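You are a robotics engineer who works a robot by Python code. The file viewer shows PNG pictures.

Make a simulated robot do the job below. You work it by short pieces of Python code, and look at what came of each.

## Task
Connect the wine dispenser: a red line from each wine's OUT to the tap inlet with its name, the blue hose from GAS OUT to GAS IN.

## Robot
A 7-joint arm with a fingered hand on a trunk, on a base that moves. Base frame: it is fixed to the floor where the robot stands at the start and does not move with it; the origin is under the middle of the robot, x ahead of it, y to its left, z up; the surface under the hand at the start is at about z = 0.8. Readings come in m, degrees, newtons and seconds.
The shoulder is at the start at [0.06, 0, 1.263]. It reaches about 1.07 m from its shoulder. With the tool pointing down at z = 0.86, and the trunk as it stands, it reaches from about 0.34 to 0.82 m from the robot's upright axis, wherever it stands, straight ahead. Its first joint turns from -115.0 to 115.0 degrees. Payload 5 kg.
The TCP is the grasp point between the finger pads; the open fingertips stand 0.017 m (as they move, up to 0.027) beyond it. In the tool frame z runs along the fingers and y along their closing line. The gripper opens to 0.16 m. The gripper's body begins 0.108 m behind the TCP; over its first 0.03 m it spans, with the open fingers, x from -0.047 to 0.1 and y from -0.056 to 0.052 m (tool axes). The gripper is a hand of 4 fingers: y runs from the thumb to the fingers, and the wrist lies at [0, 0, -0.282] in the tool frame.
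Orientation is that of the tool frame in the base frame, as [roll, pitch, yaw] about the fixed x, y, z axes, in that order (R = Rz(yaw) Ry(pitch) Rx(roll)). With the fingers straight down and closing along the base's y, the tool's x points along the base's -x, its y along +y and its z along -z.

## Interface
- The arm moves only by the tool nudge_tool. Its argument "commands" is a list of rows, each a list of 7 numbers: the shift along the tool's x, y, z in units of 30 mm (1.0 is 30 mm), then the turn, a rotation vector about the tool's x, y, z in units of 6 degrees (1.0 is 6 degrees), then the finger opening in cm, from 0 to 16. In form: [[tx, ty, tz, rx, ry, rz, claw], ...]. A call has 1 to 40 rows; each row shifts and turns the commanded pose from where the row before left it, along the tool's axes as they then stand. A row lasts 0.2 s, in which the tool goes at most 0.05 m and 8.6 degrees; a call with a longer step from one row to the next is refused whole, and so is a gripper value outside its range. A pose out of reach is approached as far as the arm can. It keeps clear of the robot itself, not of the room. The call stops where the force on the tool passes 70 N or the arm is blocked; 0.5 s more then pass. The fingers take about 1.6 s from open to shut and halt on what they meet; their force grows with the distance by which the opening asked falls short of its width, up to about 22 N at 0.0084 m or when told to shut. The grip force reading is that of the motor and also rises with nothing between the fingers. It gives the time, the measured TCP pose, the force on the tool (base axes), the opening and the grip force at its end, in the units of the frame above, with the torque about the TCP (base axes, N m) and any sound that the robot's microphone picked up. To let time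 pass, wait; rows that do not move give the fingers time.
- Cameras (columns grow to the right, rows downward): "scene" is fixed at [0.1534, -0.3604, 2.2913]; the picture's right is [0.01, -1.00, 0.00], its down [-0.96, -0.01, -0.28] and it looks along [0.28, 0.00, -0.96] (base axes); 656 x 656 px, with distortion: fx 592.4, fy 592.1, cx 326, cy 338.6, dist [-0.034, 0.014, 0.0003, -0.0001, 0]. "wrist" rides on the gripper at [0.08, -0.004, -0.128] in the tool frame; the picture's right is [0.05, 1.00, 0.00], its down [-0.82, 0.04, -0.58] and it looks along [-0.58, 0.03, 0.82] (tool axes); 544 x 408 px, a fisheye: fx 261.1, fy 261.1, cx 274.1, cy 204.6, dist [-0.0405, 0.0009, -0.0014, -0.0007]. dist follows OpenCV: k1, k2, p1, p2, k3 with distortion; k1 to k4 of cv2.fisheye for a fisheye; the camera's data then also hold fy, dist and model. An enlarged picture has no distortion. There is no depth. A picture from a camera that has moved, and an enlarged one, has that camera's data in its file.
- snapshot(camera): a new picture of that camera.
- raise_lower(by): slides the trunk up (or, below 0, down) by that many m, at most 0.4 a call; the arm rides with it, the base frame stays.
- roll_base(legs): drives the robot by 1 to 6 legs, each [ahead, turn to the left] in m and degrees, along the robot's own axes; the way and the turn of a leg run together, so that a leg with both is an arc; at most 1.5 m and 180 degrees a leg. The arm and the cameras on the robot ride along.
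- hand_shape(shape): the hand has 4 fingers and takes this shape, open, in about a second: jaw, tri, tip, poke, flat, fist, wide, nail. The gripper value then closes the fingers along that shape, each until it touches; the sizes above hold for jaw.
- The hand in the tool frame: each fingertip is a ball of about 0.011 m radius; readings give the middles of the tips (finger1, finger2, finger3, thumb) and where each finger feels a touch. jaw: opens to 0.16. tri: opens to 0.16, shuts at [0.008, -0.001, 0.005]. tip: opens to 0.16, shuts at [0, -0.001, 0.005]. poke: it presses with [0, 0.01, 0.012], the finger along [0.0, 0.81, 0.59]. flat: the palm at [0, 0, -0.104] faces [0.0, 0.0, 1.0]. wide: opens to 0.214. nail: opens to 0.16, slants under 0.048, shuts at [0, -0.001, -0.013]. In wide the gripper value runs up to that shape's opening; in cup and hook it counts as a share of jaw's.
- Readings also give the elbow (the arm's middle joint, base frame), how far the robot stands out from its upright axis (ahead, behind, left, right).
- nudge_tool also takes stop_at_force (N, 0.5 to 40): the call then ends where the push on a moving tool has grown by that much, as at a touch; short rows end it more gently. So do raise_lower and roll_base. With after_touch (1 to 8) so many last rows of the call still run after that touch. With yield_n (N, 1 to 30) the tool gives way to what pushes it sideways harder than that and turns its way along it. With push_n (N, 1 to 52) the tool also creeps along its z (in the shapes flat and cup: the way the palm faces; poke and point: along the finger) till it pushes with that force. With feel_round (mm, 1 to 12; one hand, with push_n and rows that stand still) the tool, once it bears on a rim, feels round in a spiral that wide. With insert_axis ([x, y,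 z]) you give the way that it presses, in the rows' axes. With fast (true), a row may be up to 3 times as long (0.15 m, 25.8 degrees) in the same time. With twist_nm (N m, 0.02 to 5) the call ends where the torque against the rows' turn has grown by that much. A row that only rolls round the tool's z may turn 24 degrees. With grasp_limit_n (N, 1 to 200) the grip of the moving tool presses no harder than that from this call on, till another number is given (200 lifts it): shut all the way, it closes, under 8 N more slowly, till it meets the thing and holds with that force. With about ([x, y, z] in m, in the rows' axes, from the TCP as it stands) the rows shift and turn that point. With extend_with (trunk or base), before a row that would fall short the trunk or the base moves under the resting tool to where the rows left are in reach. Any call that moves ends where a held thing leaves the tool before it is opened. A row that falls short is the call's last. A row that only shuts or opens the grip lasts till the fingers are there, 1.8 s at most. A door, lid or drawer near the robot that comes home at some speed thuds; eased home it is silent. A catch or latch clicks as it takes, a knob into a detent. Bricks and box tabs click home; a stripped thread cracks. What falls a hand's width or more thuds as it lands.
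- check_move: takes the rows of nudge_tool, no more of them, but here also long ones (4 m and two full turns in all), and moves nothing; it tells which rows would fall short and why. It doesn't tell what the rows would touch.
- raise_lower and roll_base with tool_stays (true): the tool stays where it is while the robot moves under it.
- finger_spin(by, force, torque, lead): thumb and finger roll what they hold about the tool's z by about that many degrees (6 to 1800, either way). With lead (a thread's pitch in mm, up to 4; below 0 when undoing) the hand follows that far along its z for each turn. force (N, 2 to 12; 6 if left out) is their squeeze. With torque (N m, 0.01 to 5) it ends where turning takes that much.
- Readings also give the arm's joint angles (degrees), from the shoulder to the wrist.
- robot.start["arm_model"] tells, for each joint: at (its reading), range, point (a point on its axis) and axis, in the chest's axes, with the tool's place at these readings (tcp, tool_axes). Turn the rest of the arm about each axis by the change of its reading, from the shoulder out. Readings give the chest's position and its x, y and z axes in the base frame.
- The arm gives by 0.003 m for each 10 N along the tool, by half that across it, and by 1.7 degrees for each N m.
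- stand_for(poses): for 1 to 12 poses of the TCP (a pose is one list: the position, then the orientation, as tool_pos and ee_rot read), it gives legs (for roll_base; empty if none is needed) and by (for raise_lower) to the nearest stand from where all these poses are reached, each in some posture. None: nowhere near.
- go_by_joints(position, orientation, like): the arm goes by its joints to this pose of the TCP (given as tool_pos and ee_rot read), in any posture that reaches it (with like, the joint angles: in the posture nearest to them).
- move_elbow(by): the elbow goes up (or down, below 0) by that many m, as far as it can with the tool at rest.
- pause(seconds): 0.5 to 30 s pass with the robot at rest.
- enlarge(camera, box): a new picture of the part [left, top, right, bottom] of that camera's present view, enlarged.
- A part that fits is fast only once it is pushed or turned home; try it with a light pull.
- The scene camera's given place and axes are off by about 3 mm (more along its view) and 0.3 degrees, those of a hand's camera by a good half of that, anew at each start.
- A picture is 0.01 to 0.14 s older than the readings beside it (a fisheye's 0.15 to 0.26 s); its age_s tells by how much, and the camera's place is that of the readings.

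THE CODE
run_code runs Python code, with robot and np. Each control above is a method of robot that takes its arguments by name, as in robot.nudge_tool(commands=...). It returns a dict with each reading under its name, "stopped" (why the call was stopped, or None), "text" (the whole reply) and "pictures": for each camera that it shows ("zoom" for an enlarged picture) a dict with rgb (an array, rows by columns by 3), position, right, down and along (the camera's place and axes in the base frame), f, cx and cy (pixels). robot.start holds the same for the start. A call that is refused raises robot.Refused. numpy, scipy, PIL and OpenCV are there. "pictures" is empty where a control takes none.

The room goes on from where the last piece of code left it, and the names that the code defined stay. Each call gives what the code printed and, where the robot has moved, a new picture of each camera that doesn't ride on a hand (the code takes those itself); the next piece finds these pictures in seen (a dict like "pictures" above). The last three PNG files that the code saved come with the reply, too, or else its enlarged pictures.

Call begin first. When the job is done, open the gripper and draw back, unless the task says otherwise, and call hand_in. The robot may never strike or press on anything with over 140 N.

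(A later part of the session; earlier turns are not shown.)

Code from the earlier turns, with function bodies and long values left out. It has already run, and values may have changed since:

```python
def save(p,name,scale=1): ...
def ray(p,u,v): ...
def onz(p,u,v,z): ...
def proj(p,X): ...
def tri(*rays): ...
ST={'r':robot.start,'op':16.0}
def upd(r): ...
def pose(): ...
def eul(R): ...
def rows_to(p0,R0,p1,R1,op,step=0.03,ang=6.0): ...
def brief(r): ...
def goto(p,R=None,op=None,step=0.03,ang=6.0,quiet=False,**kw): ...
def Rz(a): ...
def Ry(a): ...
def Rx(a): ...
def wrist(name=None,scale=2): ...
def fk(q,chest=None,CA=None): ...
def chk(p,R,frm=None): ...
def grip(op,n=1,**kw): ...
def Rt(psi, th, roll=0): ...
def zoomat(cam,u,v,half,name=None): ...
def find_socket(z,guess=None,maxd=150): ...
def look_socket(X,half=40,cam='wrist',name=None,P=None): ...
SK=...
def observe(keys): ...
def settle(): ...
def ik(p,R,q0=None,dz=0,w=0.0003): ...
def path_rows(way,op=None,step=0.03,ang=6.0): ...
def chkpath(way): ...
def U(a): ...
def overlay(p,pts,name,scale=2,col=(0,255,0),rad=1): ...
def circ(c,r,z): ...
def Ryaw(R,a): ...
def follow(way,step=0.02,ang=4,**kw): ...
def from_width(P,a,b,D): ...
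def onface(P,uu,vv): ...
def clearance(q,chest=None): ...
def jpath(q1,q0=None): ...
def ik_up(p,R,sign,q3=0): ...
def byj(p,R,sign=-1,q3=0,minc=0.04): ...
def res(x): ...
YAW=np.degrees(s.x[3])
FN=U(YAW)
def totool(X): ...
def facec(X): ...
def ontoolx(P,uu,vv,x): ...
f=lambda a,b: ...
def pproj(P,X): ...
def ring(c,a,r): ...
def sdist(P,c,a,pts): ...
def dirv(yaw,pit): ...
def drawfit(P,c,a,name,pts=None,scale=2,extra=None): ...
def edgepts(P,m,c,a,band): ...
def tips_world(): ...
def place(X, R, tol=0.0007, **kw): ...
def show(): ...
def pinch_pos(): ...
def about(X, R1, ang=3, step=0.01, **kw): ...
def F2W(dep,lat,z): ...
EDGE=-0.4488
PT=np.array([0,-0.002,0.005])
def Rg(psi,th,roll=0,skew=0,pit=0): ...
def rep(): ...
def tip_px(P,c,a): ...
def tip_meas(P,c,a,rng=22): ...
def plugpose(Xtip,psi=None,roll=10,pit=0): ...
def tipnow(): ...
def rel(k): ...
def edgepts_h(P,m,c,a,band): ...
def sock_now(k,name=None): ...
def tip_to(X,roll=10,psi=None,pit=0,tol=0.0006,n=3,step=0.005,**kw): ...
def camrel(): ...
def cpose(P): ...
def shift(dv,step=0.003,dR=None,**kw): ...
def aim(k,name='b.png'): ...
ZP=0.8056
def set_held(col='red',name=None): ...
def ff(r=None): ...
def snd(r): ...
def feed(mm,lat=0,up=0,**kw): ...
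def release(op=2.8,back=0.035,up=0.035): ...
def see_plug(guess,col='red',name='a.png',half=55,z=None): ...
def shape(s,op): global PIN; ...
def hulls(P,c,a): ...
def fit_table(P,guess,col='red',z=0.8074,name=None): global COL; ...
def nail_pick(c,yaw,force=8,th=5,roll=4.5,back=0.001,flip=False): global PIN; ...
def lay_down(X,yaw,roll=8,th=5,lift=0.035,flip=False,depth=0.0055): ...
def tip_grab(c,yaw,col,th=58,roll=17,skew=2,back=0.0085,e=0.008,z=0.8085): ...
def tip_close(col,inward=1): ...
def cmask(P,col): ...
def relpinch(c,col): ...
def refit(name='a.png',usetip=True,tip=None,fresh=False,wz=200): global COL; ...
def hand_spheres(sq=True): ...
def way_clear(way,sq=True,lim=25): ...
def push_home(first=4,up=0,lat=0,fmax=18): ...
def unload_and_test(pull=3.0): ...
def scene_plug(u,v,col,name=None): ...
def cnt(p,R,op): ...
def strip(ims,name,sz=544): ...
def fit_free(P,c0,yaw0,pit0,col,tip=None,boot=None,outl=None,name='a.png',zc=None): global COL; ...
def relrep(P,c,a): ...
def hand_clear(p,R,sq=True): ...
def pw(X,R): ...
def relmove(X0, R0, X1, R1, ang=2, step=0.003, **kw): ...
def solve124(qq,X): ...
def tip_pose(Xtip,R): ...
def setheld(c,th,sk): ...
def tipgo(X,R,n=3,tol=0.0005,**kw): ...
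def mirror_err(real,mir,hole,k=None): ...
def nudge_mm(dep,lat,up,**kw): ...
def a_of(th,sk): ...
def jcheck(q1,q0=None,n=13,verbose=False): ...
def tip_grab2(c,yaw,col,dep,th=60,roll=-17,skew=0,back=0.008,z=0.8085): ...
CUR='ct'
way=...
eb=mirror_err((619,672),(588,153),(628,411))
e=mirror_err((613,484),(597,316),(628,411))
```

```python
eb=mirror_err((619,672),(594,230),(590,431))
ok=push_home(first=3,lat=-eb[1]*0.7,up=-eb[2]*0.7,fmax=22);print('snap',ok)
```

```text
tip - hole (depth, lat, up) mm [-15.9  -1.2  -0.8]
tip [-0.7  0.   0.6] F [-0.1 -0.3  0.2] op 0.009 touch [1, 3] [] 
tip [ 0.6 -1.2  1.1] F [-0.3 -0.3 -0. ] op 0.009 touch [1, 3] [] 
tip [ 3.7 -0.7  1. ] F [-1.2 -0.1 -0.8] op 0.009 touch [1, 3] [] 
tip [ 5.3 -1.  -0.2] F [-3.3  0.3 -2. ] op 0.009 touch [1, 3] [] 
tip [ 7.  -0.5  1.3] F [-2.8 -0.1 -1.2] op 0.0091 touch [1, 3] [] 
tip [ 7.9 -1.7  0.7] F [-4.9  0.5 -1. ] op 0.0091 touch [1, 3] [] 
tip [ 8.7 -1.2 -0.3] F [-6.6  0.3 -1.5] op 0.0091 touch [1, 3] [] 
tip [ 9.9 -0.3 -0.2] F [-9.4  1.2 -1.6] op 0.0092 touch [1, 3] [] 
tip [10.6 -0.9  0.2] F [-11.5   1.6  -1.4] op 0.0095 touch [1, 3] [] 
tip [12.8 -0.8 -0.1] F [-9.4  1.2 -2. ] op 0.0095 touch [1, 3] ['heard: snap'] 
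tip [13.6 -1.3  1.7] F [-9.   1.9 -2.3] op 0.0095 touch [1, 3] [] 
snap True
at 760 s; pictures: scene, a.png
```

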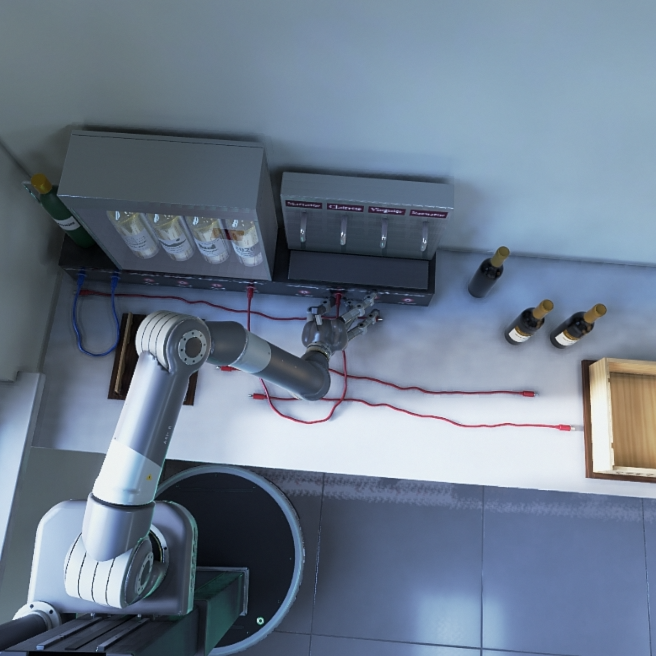

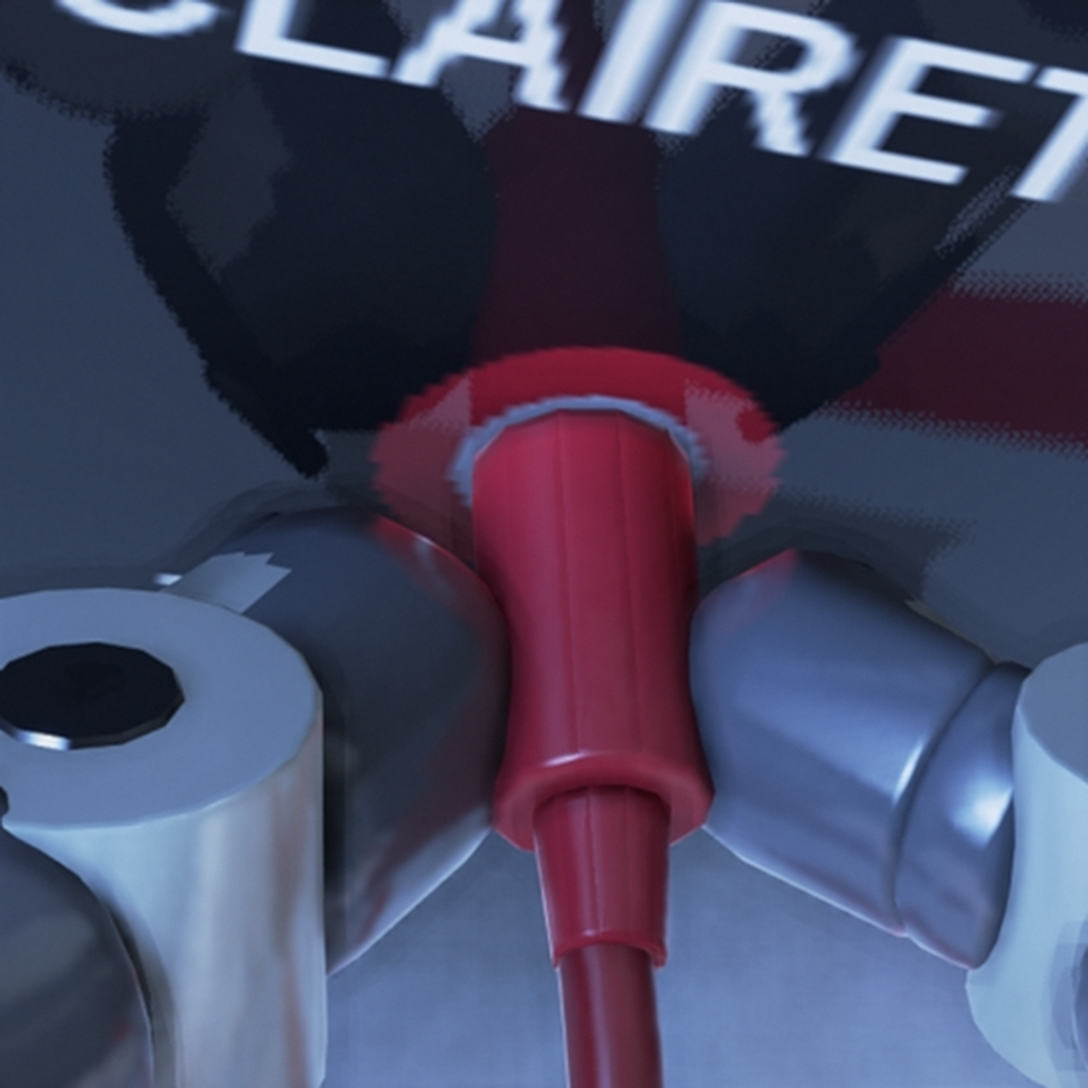

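```python
feed(1.5);unload_and_test();release()
Rs=Rt(YAW-22,28,8)
way=[pw(F2W(-0.075,-0.13,0.90),Rg(YAW-5,50,12)),pw(F2W(-0.06,-0.18,0.87),Rs)]
print(way_clear(way,False),chkpath(way));follow(way);settle()
c,yaw,e=see_plug(F2W(-0.048,-0.18,ZP),'red','b.png');wrist('w.png')
for d in (-0.020,-0.023): print(d,hand_clear(*pw(F2W(d,facec(c)[1],0.8175),Rs),True),hand_clear(*pw(F2W(d,facec(c)[1],0.8175),Rs),False))
```

```text
tip [13.8 -1.3  1.5] F [-10.7   2.5  -2.3] op 0.0095 touch [0, 1, 3] [] 
tip [15.  -0.8  0.5] F [-5.3  0.5 -1.4] op 0.0092 touch [1, 3] [] 
tip [14.9 -0.8  0.5] F [-1.7  0.1 -1. ] op 0.0092 touch [1, 3] [] 
tip [14.2 -1.6  0.1] F [ 2.9 -0.1 -0.6] op 0.0091 touch [1, 3] [] 
tip [14.3 -1.7 -0.2] F [ 0.5  0.3 -0.2] op 0.0091 touch [1, 3] [] 
t=765.8 pos=[0.6708, -0.3907, 0.8414] rot=[151.5, -56.9, 16.6] F=[0.1, -0.1, -0.3] op=0.018 gf=0.0 stop=None [[0.0305, 0.1109, -0.0043], [0.0003, 0.0193, 0.006], [-0.0304, 0.1131, -0.0051], [0.0006, -0.0206, 0.0035]]
t=766.8 pos=[0.6708, -0.3907, 0.8414] rot=[151.5, -56.9, 16.6] F=[-0.6, 0.4, -0.7] op=0.0263 gf=0.1 stop=None [[0.0301, 0.1218, -0.0125], [-0.0004, 0.0251, 0.007], [-0.0296, 0.1246, -0.0147], [0.0007, -0.0259, 0.0041]]
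{} 4 rows: every row is in reach
t=773.7 pos=[0.6272, -0.4787, 0.8747] rot=[171.3, -27.8, -21.3] F=[-0.4, -0.7, -0.1] op=0.0267 gf=0.0 stop=None [48.0, 56.3, 10.7, 88.2, -47.5, 11.0, 109.1]
plug [ 0.6401 -0.4837  0.8056] 84.1 2.7 face [-0.0475 -0.1849  0.8056]
-0.02 {'rack': (389, 13), 'counter': (3, 17), 'plinth': (0, 17), 'cab': (155, 24), 'wall': (706, 24), 'sill': (701, 24), 'bottle': (161, 0)} {'rack': (389, 13), 'counter': (2, 17), 'plinth': (-3, 17), 'cab': (155, 24), 'wall': (706, 24), 'sill': (701, 24), 'bottle': (153, 0)}
-0.023 {'rack': (389, 13), 'counter': (3, 17), 'plinth': (3, 17), 'cab': (157, 24), 'wall': (706, 24), 'sill': (701, 24), 'bottle': (162, 0)} {'rack': (389, 13), 'counter': (2, 17), 'plinth': (0, 17), 'cab': (157, 24), 'wall': (706, 24), 'sill': (701, 24), 'bottle': (154, 0)}
at 774 s; pictures: scene, a.png, b.png, w.png
```

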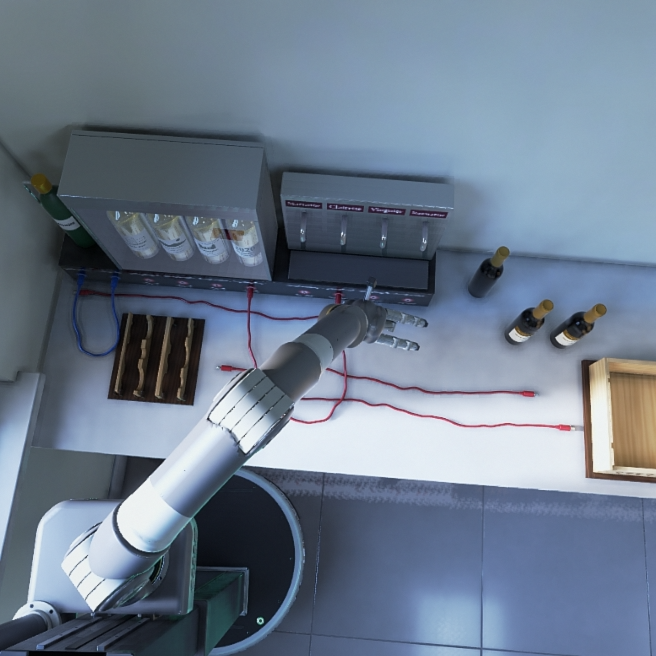

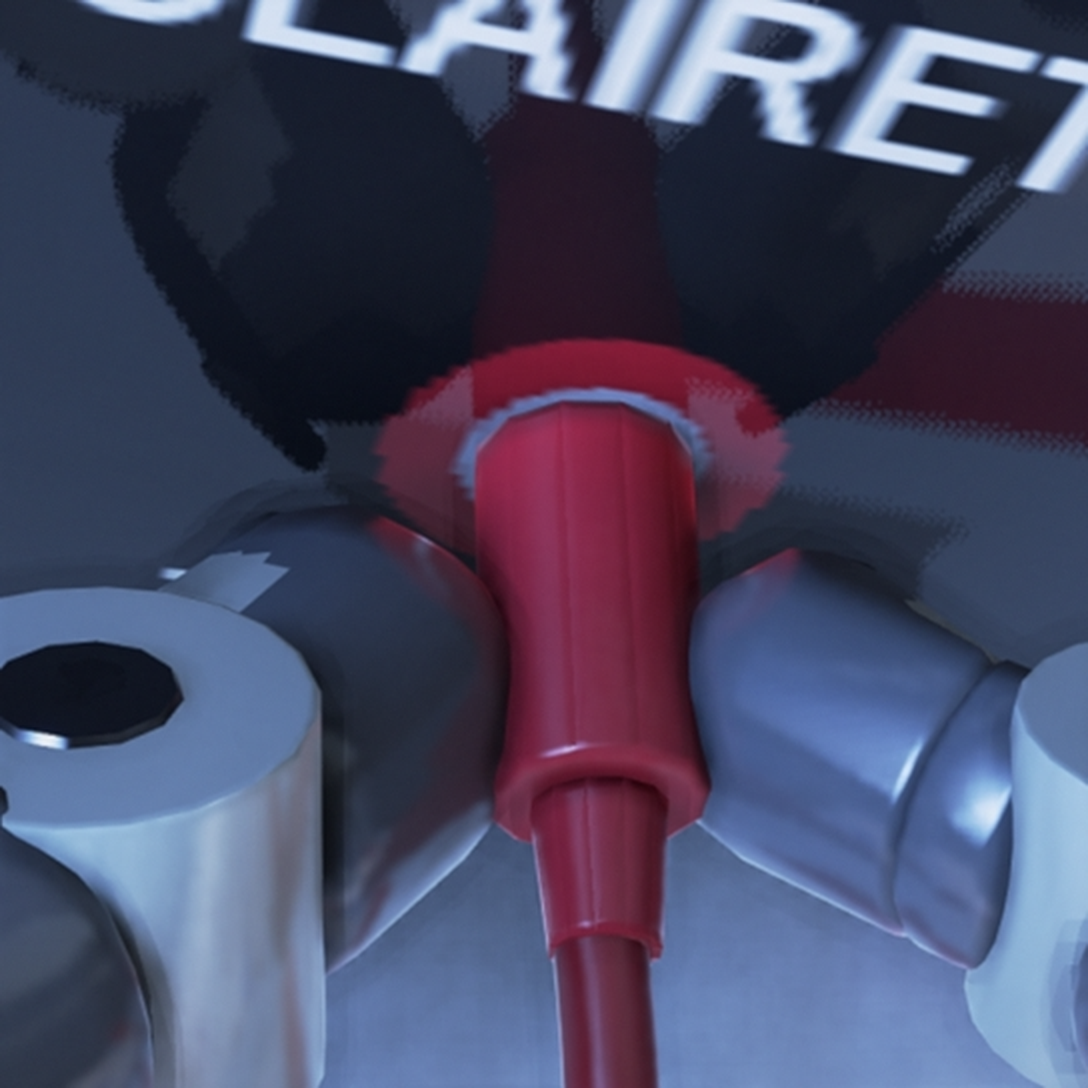

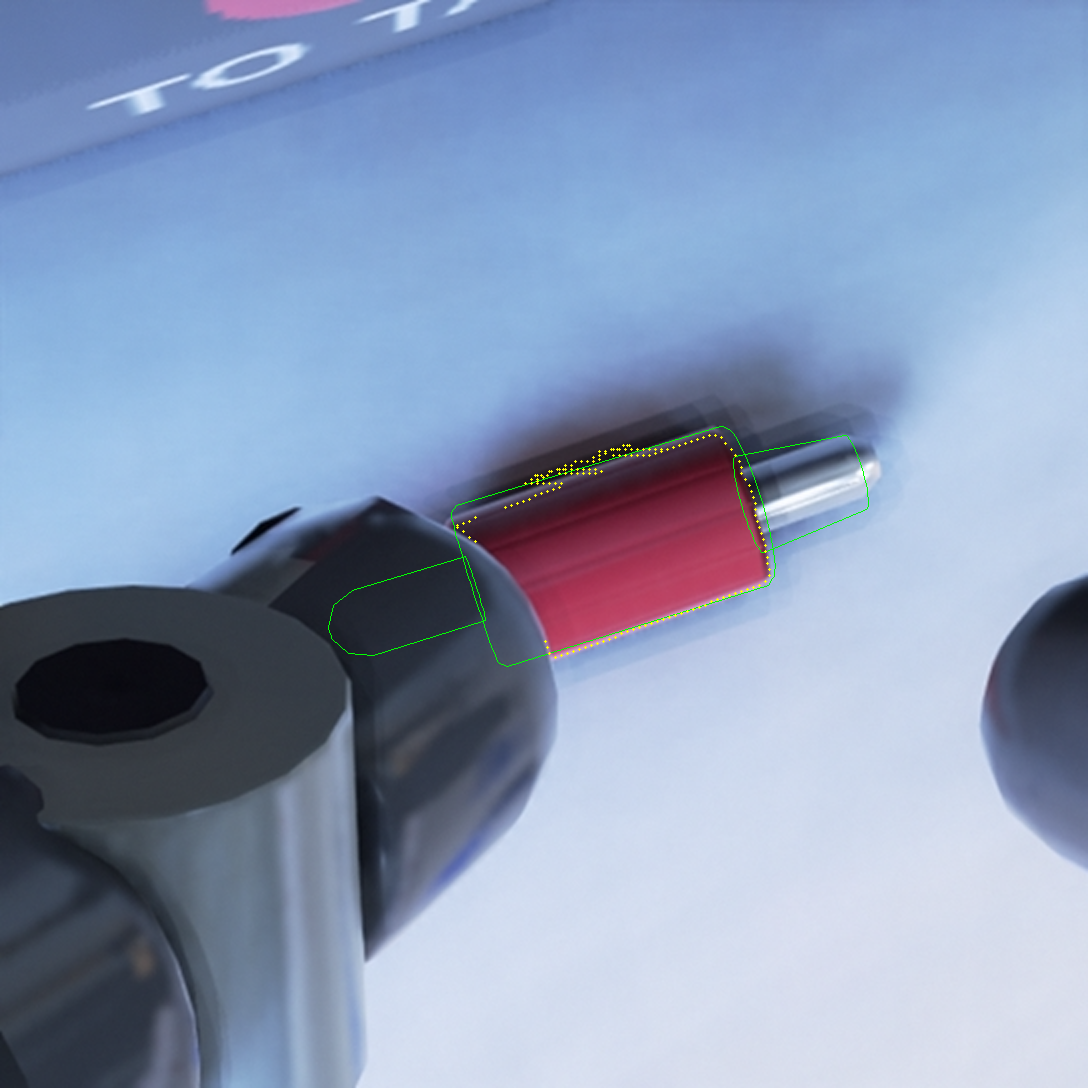

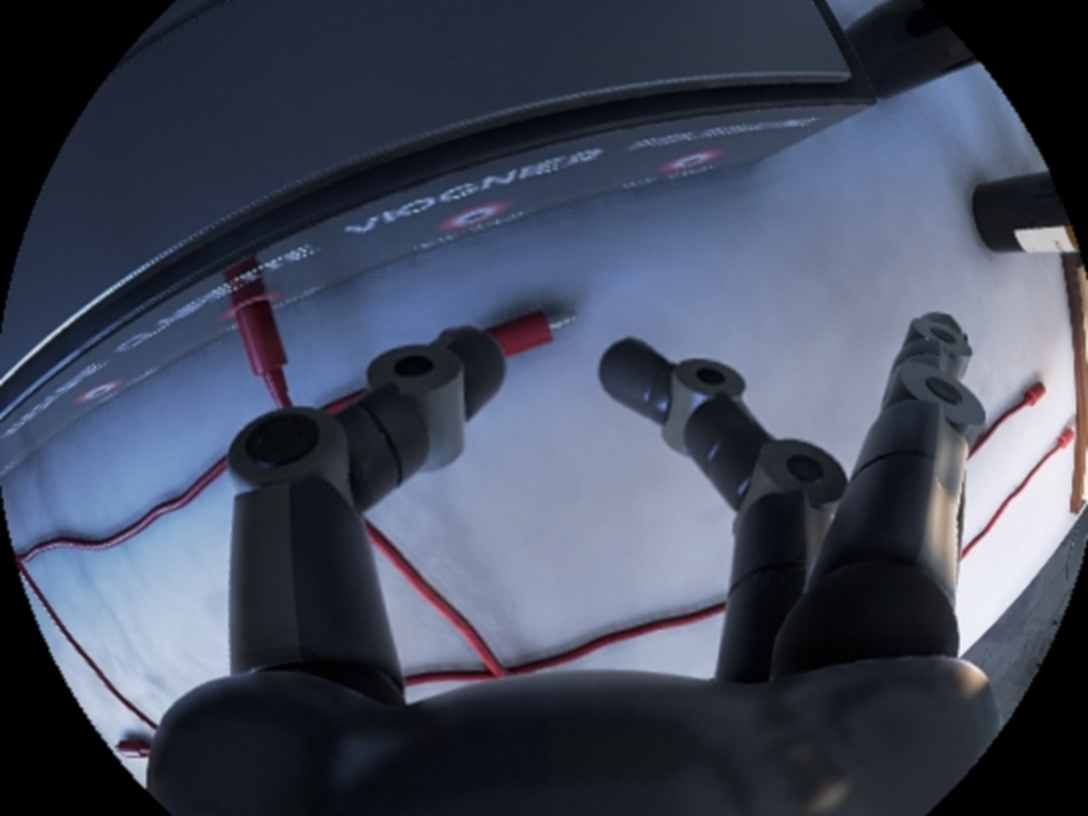

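```python
grip(0.3)
Rs=Rt(YAW-16,32,7);lat=-0.184
print(hand_clear(*pw(F2W(-0.024,lat,0.8178),Rs),False))
follow([pw(F2W(-0.024,lat,0.85),Rs)],step=0.01)
place(F2W(-0.024,lat,0.8178),Rs,step=0.005,stop_at_force=2.5,tol=0.001);show()
r=goto(F2W(-0.075,lat-0.004,0.8178)-Rs@PT,Rs,step=0.006,stop_at_force=4);settle();show();wrist('w.png');
```

```text
t=775.7 pos=[0.6269, -0.478, 0.8753] rot=[171.3, -27.8, -21.2] F=[-0.9, -0.2, -0.1] op=0.0 gf=22.3 stop=None [[0.0292, 0.116, -0.0067], [0.0001, 0.0068, 0.0061], [-0.0295, 0.1185, -0.0089], [-0.0005, -0.0098, 0.0029]]
{'rack': (393, 13), 'counter': (3, 17), 'plinth': (4, 17), 'cab': (169, 19), 'wall': (717, 24), 'sill': (706, 24), 'bottle': (148, 0)}
t=777.2 pos=[0.6594, -0.487, 0.8547] rot=[171.7, -31.3, -15.6] F=[0.1, 0.0, 0.0] op=0.0 gf=22.2 stop=None [51.5, 62.2, 15.6, 82.5, -49.0, 7.9, 103.5]
pinch [ 0.6634 -0.4846  0.8177] err [-0.2 -0.2 -0.1] t=779.0 pos=[0.6604, -0.4851, 0.8221] rot=[171.9, -31.8, -15.9] F=[-0.3, 0.0, -0.2] op=0.0 gf=22.1 stop=None
  tips [[0.6536, -0.5815, 0.8459], [0.6601, -0.495, 0.8178], [0.6058, -0.5679, 0.8147], [0.6647, -0.4767, 0.8182]] 
  touch None F [-0.3, 0.0, -0.2] T [0.02, 0.01, 0.0] op 0.0 gf 22.1
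t=781.4 pos=[0.6085, -0.4871, 0.821] rot=[171.9, -32.0, -15.4] F=[-0.5, 0.2, -0.5] op=0.0 gf=22.0 stop=None
  tips [[0.6042, -0.5826, 0.8443], [0.6087, -0.4969, 0.8168], [0.5551, -0.5696, 0.8136], [0.6131, -0.4785, 0.8171]] 
  touch None F [-0.02, -0.49, 0.42] T [0.0, 0.01, -0.04] op 0.0 gf 22.2
at 782 s; pictures: scene, w.png
```

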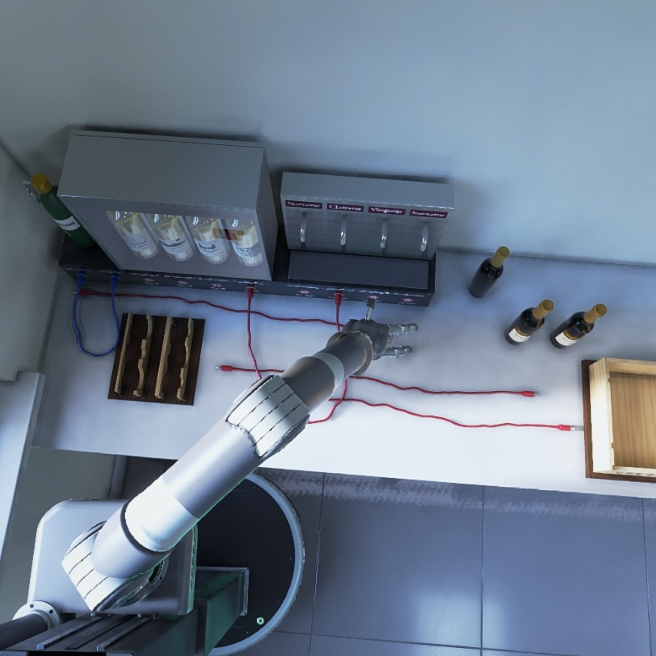

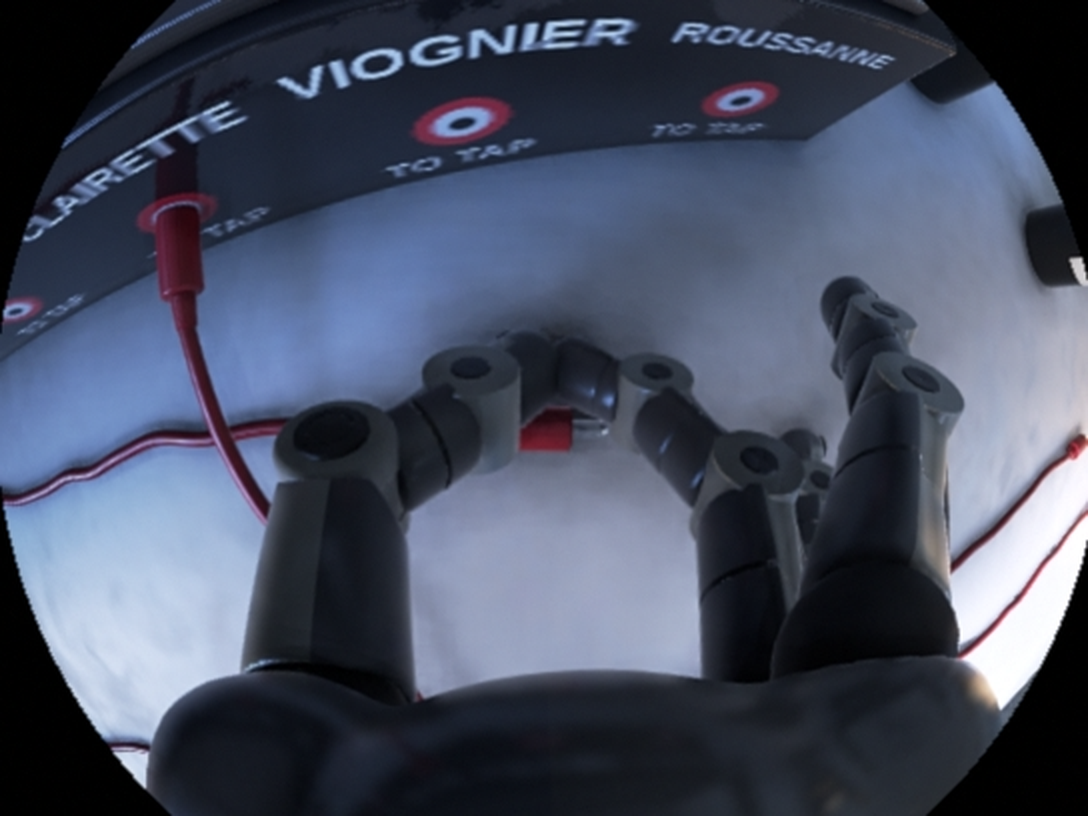

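```python
shift(FN*0.004+[0,0,0.03],step=0.01);grip(2.0)
way=[pw(F2W(-0.12,-0.19,0.91),Rt(-50,15,5)),pw(F2W(-0.15,-0.19,0.93),Rt(-105,5,4.5))]
print(way_clear(way,False),chkpath(way));follow(way,step=0.025,ang=7)
shape('nail',2.6)
way=[pw(F2W(-0.093,-0.184,0.85),Rt(-108,5,4.5))];print(way_clear(way,False),chkpath(way));follow(way);settle()
c,yaw,e=see_plug(F2W(-0.093,-0.184,ZP),'red','a.png');print(hand_clear(*pw([c[0],c[1],0.813],Rt(yaw,5,4.5)),False))
```

```text
t=784.4 pos=[0.6126, -0.4857, 0.8508] rot=[171.8, -31.9, -15.4] F=[0.7, 0.6, -0.5] op=0.0191 gf=0.0 stop=None [[0.0305, 0.1225, -0.0121], [0.0003, 0.0202, 0.0064], [-0.0296, 0.1193, -0.0102], [-0.0005, -0.023, 0.0037]]
{} 9 rows: every row is in reach
t=787.9 pos=[0.5376, -0.4804, 0.9353] rot=[175.6, -5.2, -104.6] F=[0.0, 0.2, -0.1] op=0.0192 gf=0.1 stop=None [45.0, 56.0, 4.3, 70.3, -30.1, 65.6, 141.4]
{'counter': (18, 17), 'plinth': (23, 19)} 2 rows: every row is in reach
t=793.4 pos=[0.5909, -0.4801, 0.8379] rot=[175.3, -5.1, -107.5] F=[-0.2, 0.3, 1.0] op=0.0267 gf=0.0 stop=None [41.0, 72.6, 3.2, 52.2, -30.0, 68.3, 145.2]
plug [ 0.595  -0.4754  0.8056] -108.7 0.5 face [-0.093  -0.1796  0.8056]
{'rack': (397, 7), 'counter': (-14, 17), 'plinth': (23, 19), 'cab': (177, 24), 'wall': (764, 24), 'sill': (729, 7), 'bottle': (215, 21)}
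at 794 s; pictures: scene, a.png
```

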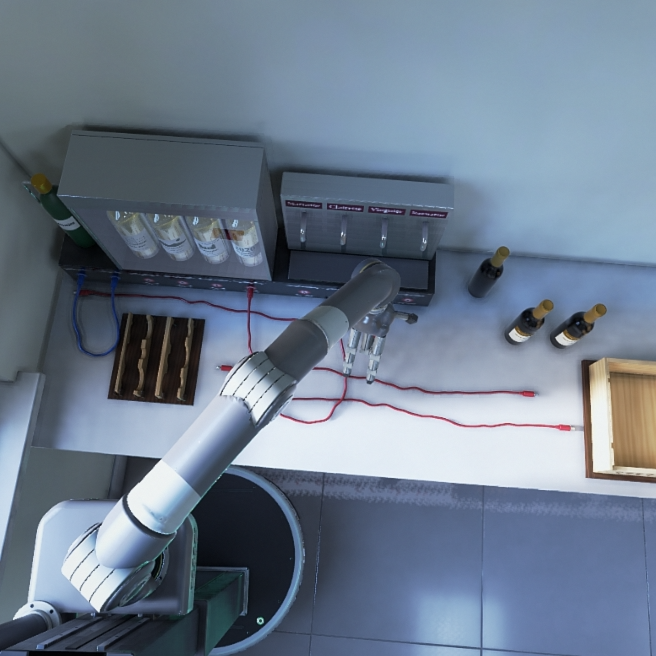

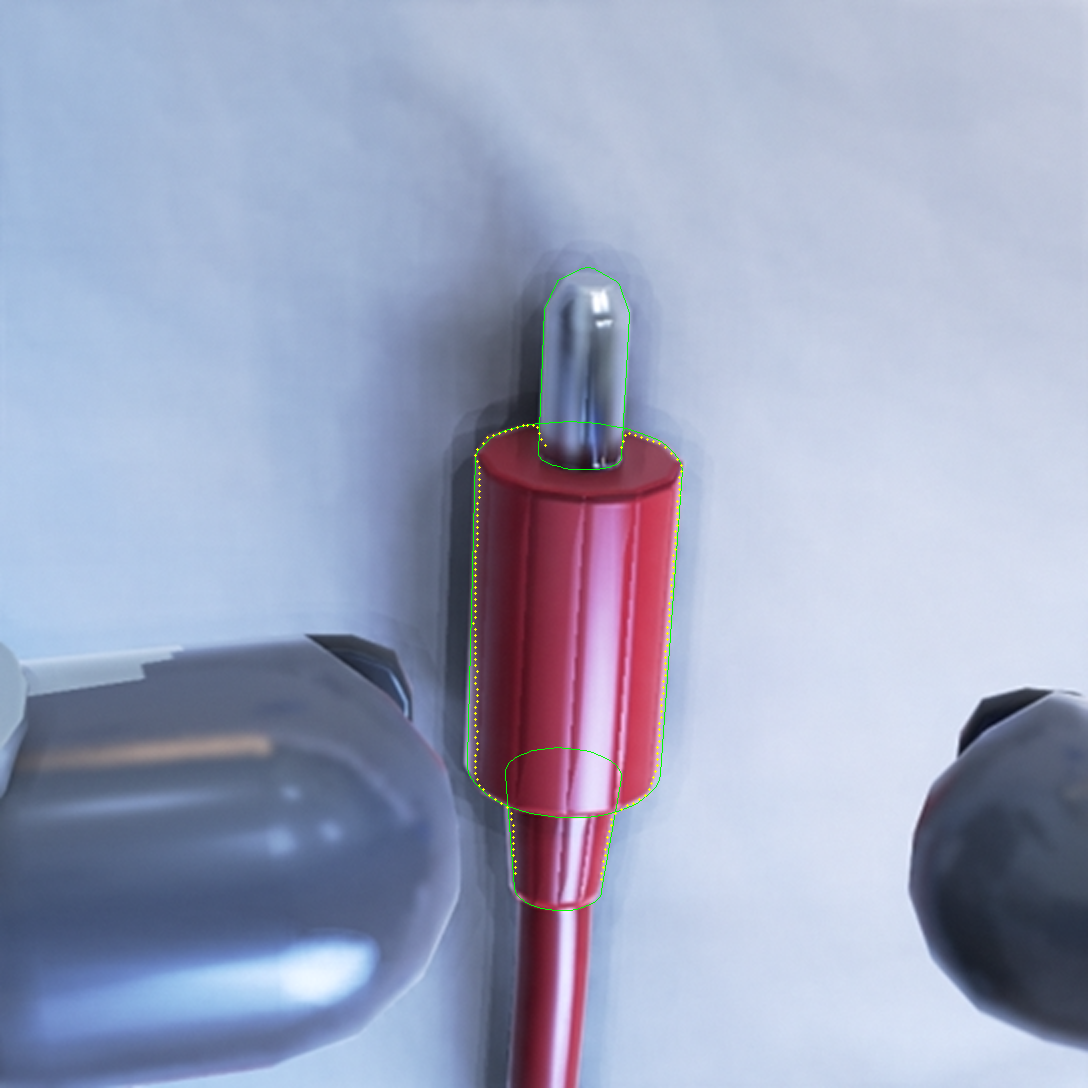

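```python
ok=nail_pick(c,yaw,force=15,th=3,roll=5.5);print(ok)
way=[pw([0.53,-0.56,0.838],Rt(-112,8,6)),pw([0.46,-0.645,0.838],Rt(-115,10,6)),pw([0.35,-0.715,0.838],Rt(-120,10,6))]
print(way_clear(way),chkpath(way))
if ok: follow(way,step=0.012,stop_at_force=5);settle();show()
p=robot.snapshot(camera='scene')['pictures']['scene'];zoomat('scene',230,360,170,'a.png');
```

```text
pinch [ 0.5946 -0.4743  0.8165] err [-0.7  0.1 -0.5] t=795.3 pos=[0.5913, -0.474, 0.8038] rot=[174.3, -3.3, -108.5] F=[-0.1, -0.8, -0.1] op=0.0267 gf=0.1 stop=None
  tips [[0.482, -0.4688, 0.8155], [0.5767, -0.4691, 0.8139], [0.4921, -0.409, 0.8198], [0.6074, -0.4795, 0.8137]] 
  touch [None, [0.0001, 0.0053, -0.0086], None, [0.0006, -0.0086, -0.0096]] F [-1.58, 0.54, 3.8] T [0.21, 0.51, -0.04] op 0.0087 gf 5.1
  tips [[0.488, -0.4711, 0.8214], [0.5776, -0.4693, 0.8271], [0.5075, -0.4142, 0.8198], [0.6079, -0.4793, 0.8266]] 
  touch [None, [0.0001, 0.0045, -0.0094], None, [0.0007, -0.0083, -0.0105]] F [-0.21, 0.41, 0.07] T [0.02, 0.04, 0.02] op 0.0063 gf 14.5
True
{'counter': (-4, 17)} 7 rows: every row is in reach
t=815.5 pos=[0.3478, -0.7128, 0.824] rot=[173.8, -9.5, -119.2] F=[0.1, -0.2, -0.7] op=0.006 gf=15.4 stop=None [62.5, 86.1, -6.2, 27.2, -28.0, 78.9, 126.7]
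  tips [[0.2518, -0.6914, 0.835], [0.3377, -0.7047, 0.8364], [0.2801, -0.6401, 0.8247], [0.3649, -0.7197, 0.8364]] 
  touch [None, [-0.0001, 0.005, -0.0091], None, [0.0001, -0.0087, -0.0108]] F [-0.05, -0.45, -0.4] T [-0.03, 0.02, 0.0] op 0.006 gf 15.0
at 816 s; pictures: scene, a.png
```

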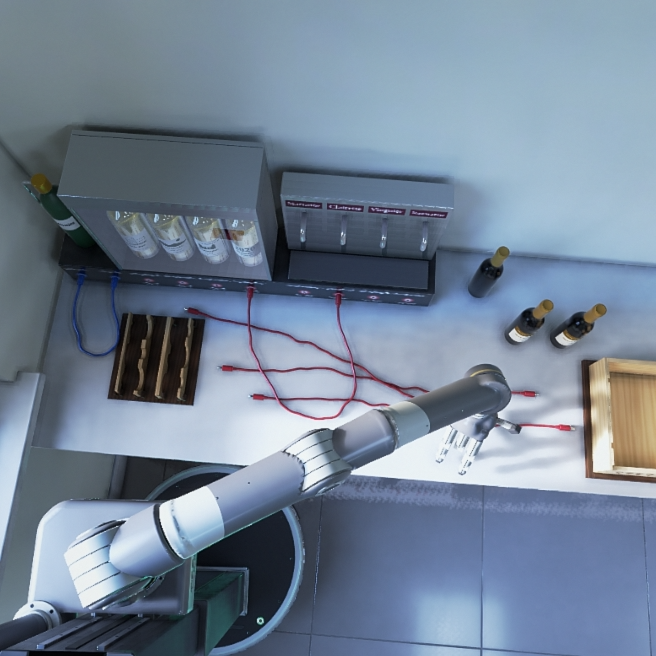

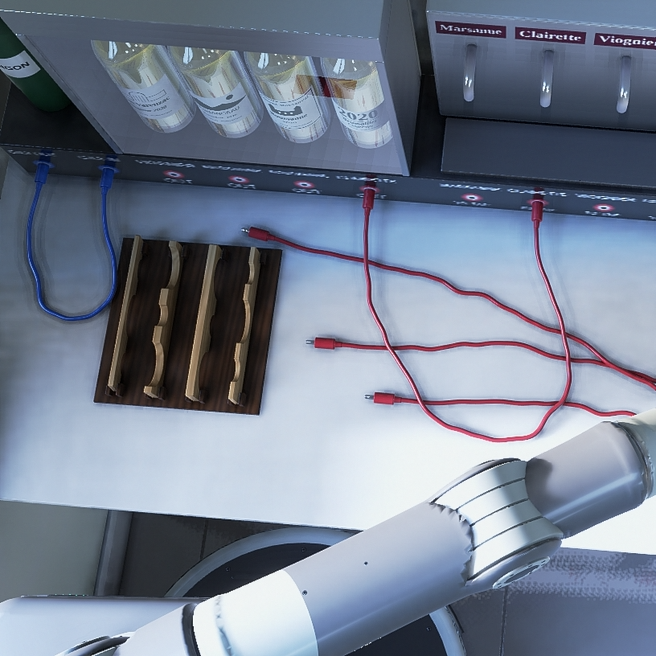

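```python
way=[pw([0.23,-0.765,0.84],Rt(-125,10,6)),pw([0.14,-0.785,0.84],Rt(-128,10,6))]
print(chkpath(way))
follow(way,step=0.012);settle();show()
zoomat('scene',230,360,170,'a.png');
```

```text
5 rows: every row is in reach
t=820.4 pos=[0.1349, -0.7858, 0.8287] rot=[174.4, -10.2, -126.9] F=[0.9, -1.0, -0.2] op=0.006 gf=15.1 stop=None [79.7, 91.3, -5.7, 16.5, -29.7, 82.4, 116.3]
  tips [[0.0431, -0.7516, 0.8391], [0.1264, -0.7762, 0.8409], [0.0779, -0.7047, 0.828], [0.1514, -0.7946, 0.8412]] 
  touch [None, [0.0002, 0.0051, -0.0088], None, [0.0002, -0.0077, -0.0108]] F [-0.07, -0.16, -0.01] T [0.0, -0.01, 0.01] op 0.006 gf 15.2
at 821 s; pictures: scene, a.png
```

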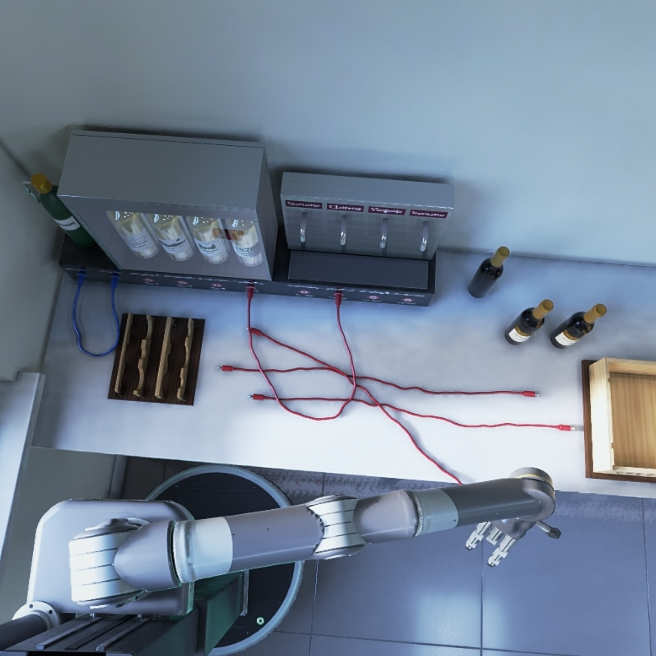

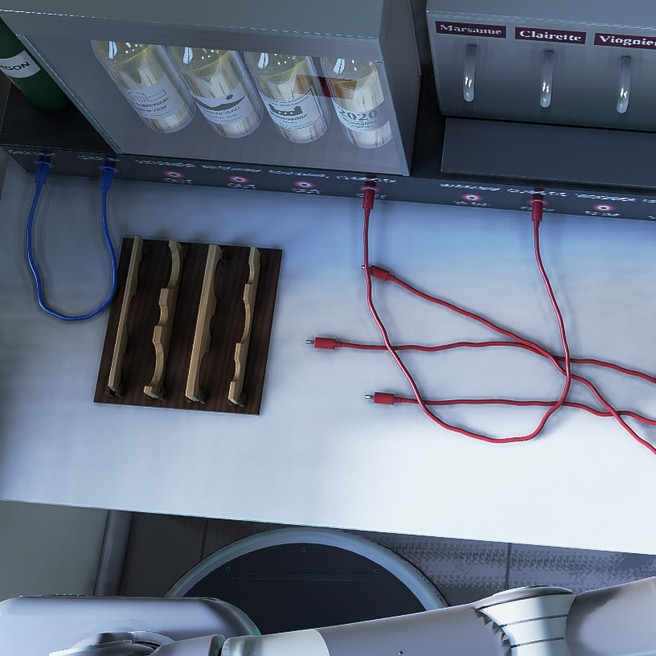

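```python
way=[pw([0.10,-0.79,0.845],Rt(-128,10,6))];print(chkpath(way));follow(way,step=0.012)
X=F2W(EDGE+0.008,-0.47,0.8074)
way=[pw([0.16,-0.775,0.885],Rt(-120,10,6)),pw([0.25,-0.75,0.875],Rt(-106,8,5)),pw(X+[0,0,0.03],Rt(-103,6,4))]
print(chkpath(way));follow(way,step=0.015);settle()
zoomat('scene',350,380,170,'b.png');wrist('w.png');
```

```text
1 rows: every row is in reach
t=822.2 pos=[0.0962, -0.788, 0.8305] rot=[173.9, -9.7, -126.9] F=[0.3, 0.0, 0.0] op=0.006 gf=15.2 stop=None [82.6, 91.8, -5.7, 15.4, -29.8, 83.2, 113.0]
5 rows: would fall short: row 2, 3 (row 2: joint 4 at its end (1 is at the shoulder); short by 0.038 m and 4.0 degrees; another posture of the arm reaches the last pose; with extend_with the robot looks for a place from which the rows are in reach)
t=825.7 pos=[0.2262, -0.7452, 0.8255] rot=[175.7, -6.3, -102.8] F=[0.7, -0.7, 0.4] op=0.006 gf=14.9 stop=None [75.3, 78.9, 0.7, 41.8, -26.8, 65.9, 104.7]
at 826 s; pictures: scene, b.png, w.png
```

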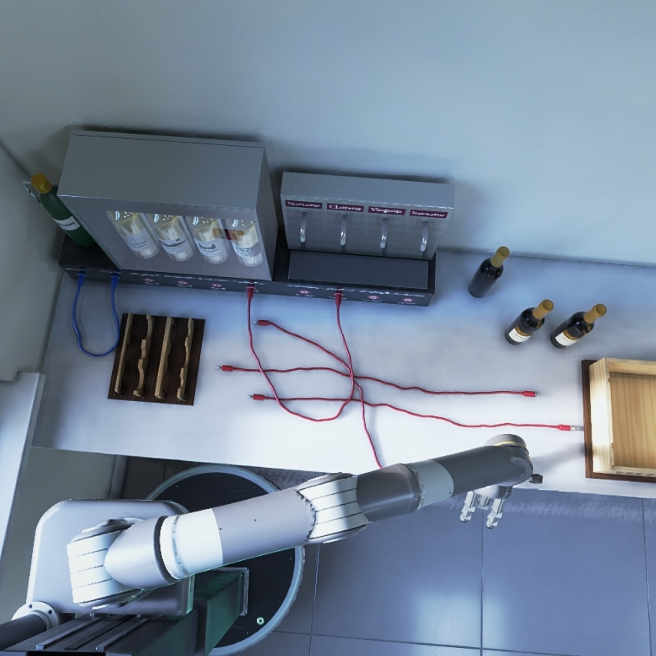

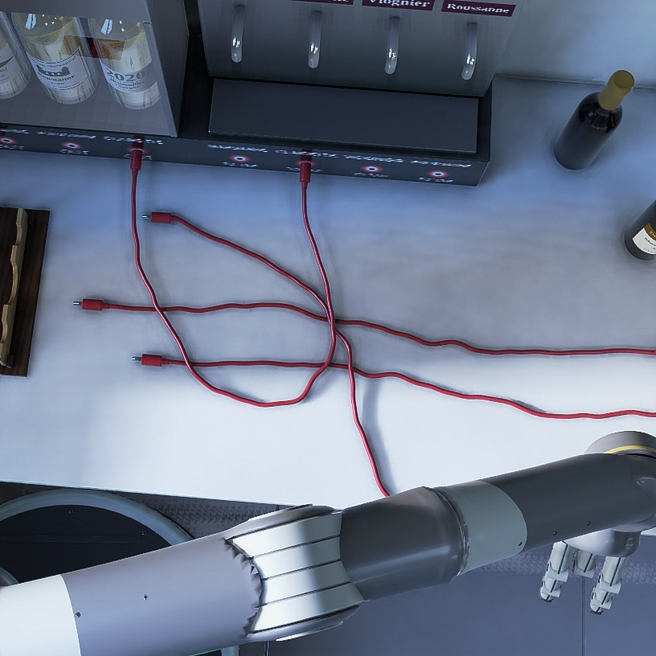

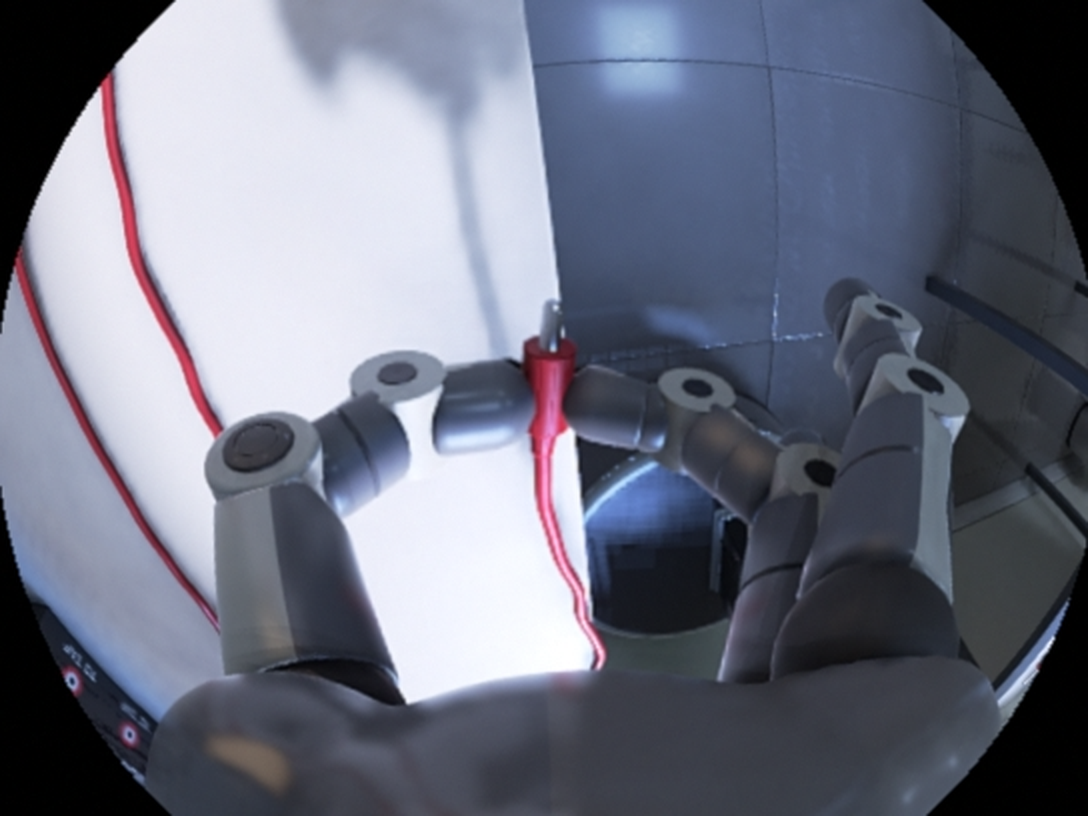

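```python
X=F2W(EDGE+0.008,-0.495,0.8074)
way=[pw([0.31,-0.725,0.84],Rt(-85,8,5)),pw([0.385,-0.685,0.84],Rt(-70,8,5)),pw([0.30,-0.735,0.84],Rt(-100,8,5)),pw(X+[0,0,0.025],Rt(-106,7,4))]
print(chkpath(way));follow(way,step=0.015,ang=5);settle();wrist('w.png');
```

```text
9 rows: every row is in reach
t=831.5 pos=[0.2217, -0.7682, 0.8194] rot=[175.8, -6.7, -105.5] F=[0.3, -0.1, 0.2] op=0.0059 gf=15.4 stop=None [75.0, 86.7, -2.3, 26.8, -25.9, 74.2, 102.2]
at 832 s; pictures: scene, w.png
```

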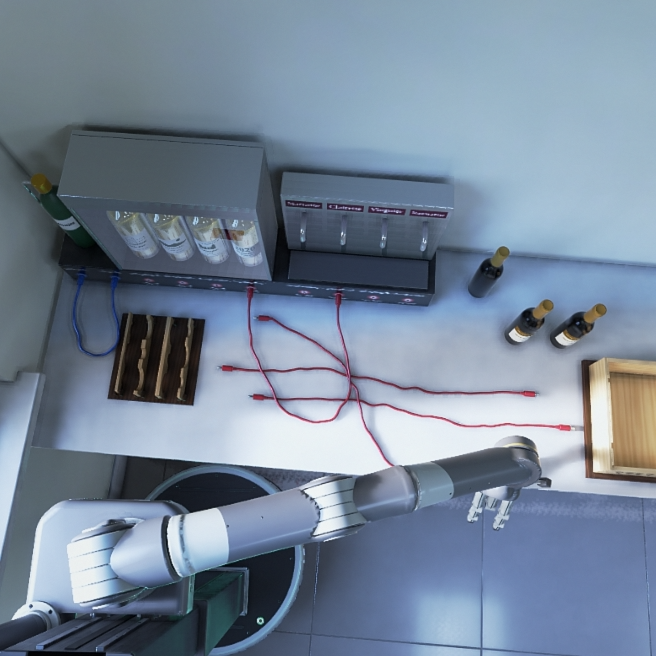

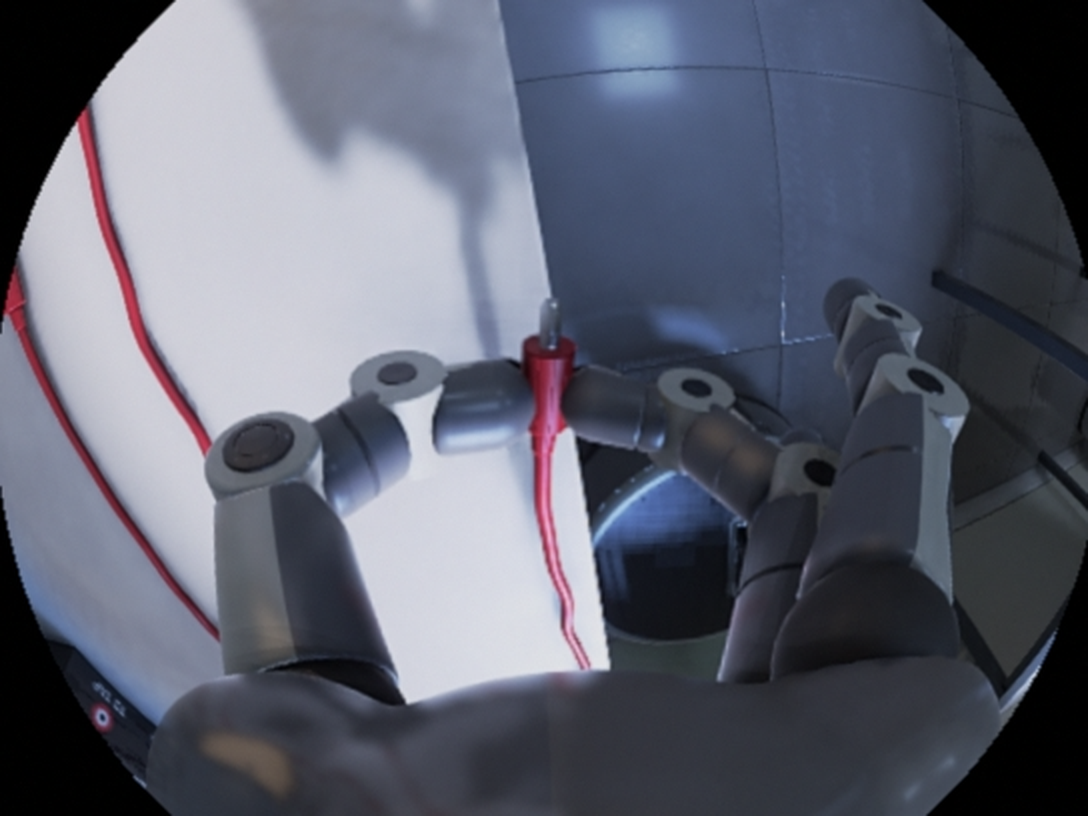

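```python
X=F2W(EDGE+0.012,-0.495,0.8074)
lay_down(X,-102,roll=3,lift=0.003);settle()
P=zoomat('wrist',272,190,75);save(P,'b.png')
p,R=pose();goto(p+[0,0,0.03],R,step=0.008,quiet=True);settle()
c,yaw,e=see_plug(X,'red','a.png')
```

```text
t=832.7 pos=[0.23, -0.7661, 0.8115] rot=[177.0, -5.2, -101.7] F=[-0.5, 0.8, -0.2] op=0.0059 gf=14.7 stop=None [75.5, 89.4, -1.2, 22.0, -25.8, 77.2, 96.1]
pinch [ 0.2296 -0.7664  0.8157] err [-1.8  0.5 -1.1] t=835.0 pos=[0.2268, -0.767, 0.8029] rot=[177.2, -5.1, -101.8] F=[0.0, 0.2, -0.2] op=0.0058 gf=14.8 stop=None
  tips [[0.1285, -0.7755, 0.8046], [0.2155, -0.7628, 0.8128], [0.1403, -0.7175, 0.7989], [0.2444, -0.7683, 0.8146]] 
  touch [None, [-0.0003, 0.005, -0.0091], None, [0.0001, -0.0083, -0.0091]] F [-1.2, -0.7, 0.6] T [0.05, -0.01, 0.0] op 0.0059 gf 14.8
plug [ 0.2264 -0.7679  0.8056] -93.5 0.5 face [-0.4414 -0.4959  0.8056]
at 841 s; pictures: scene, b.png, a.png
```

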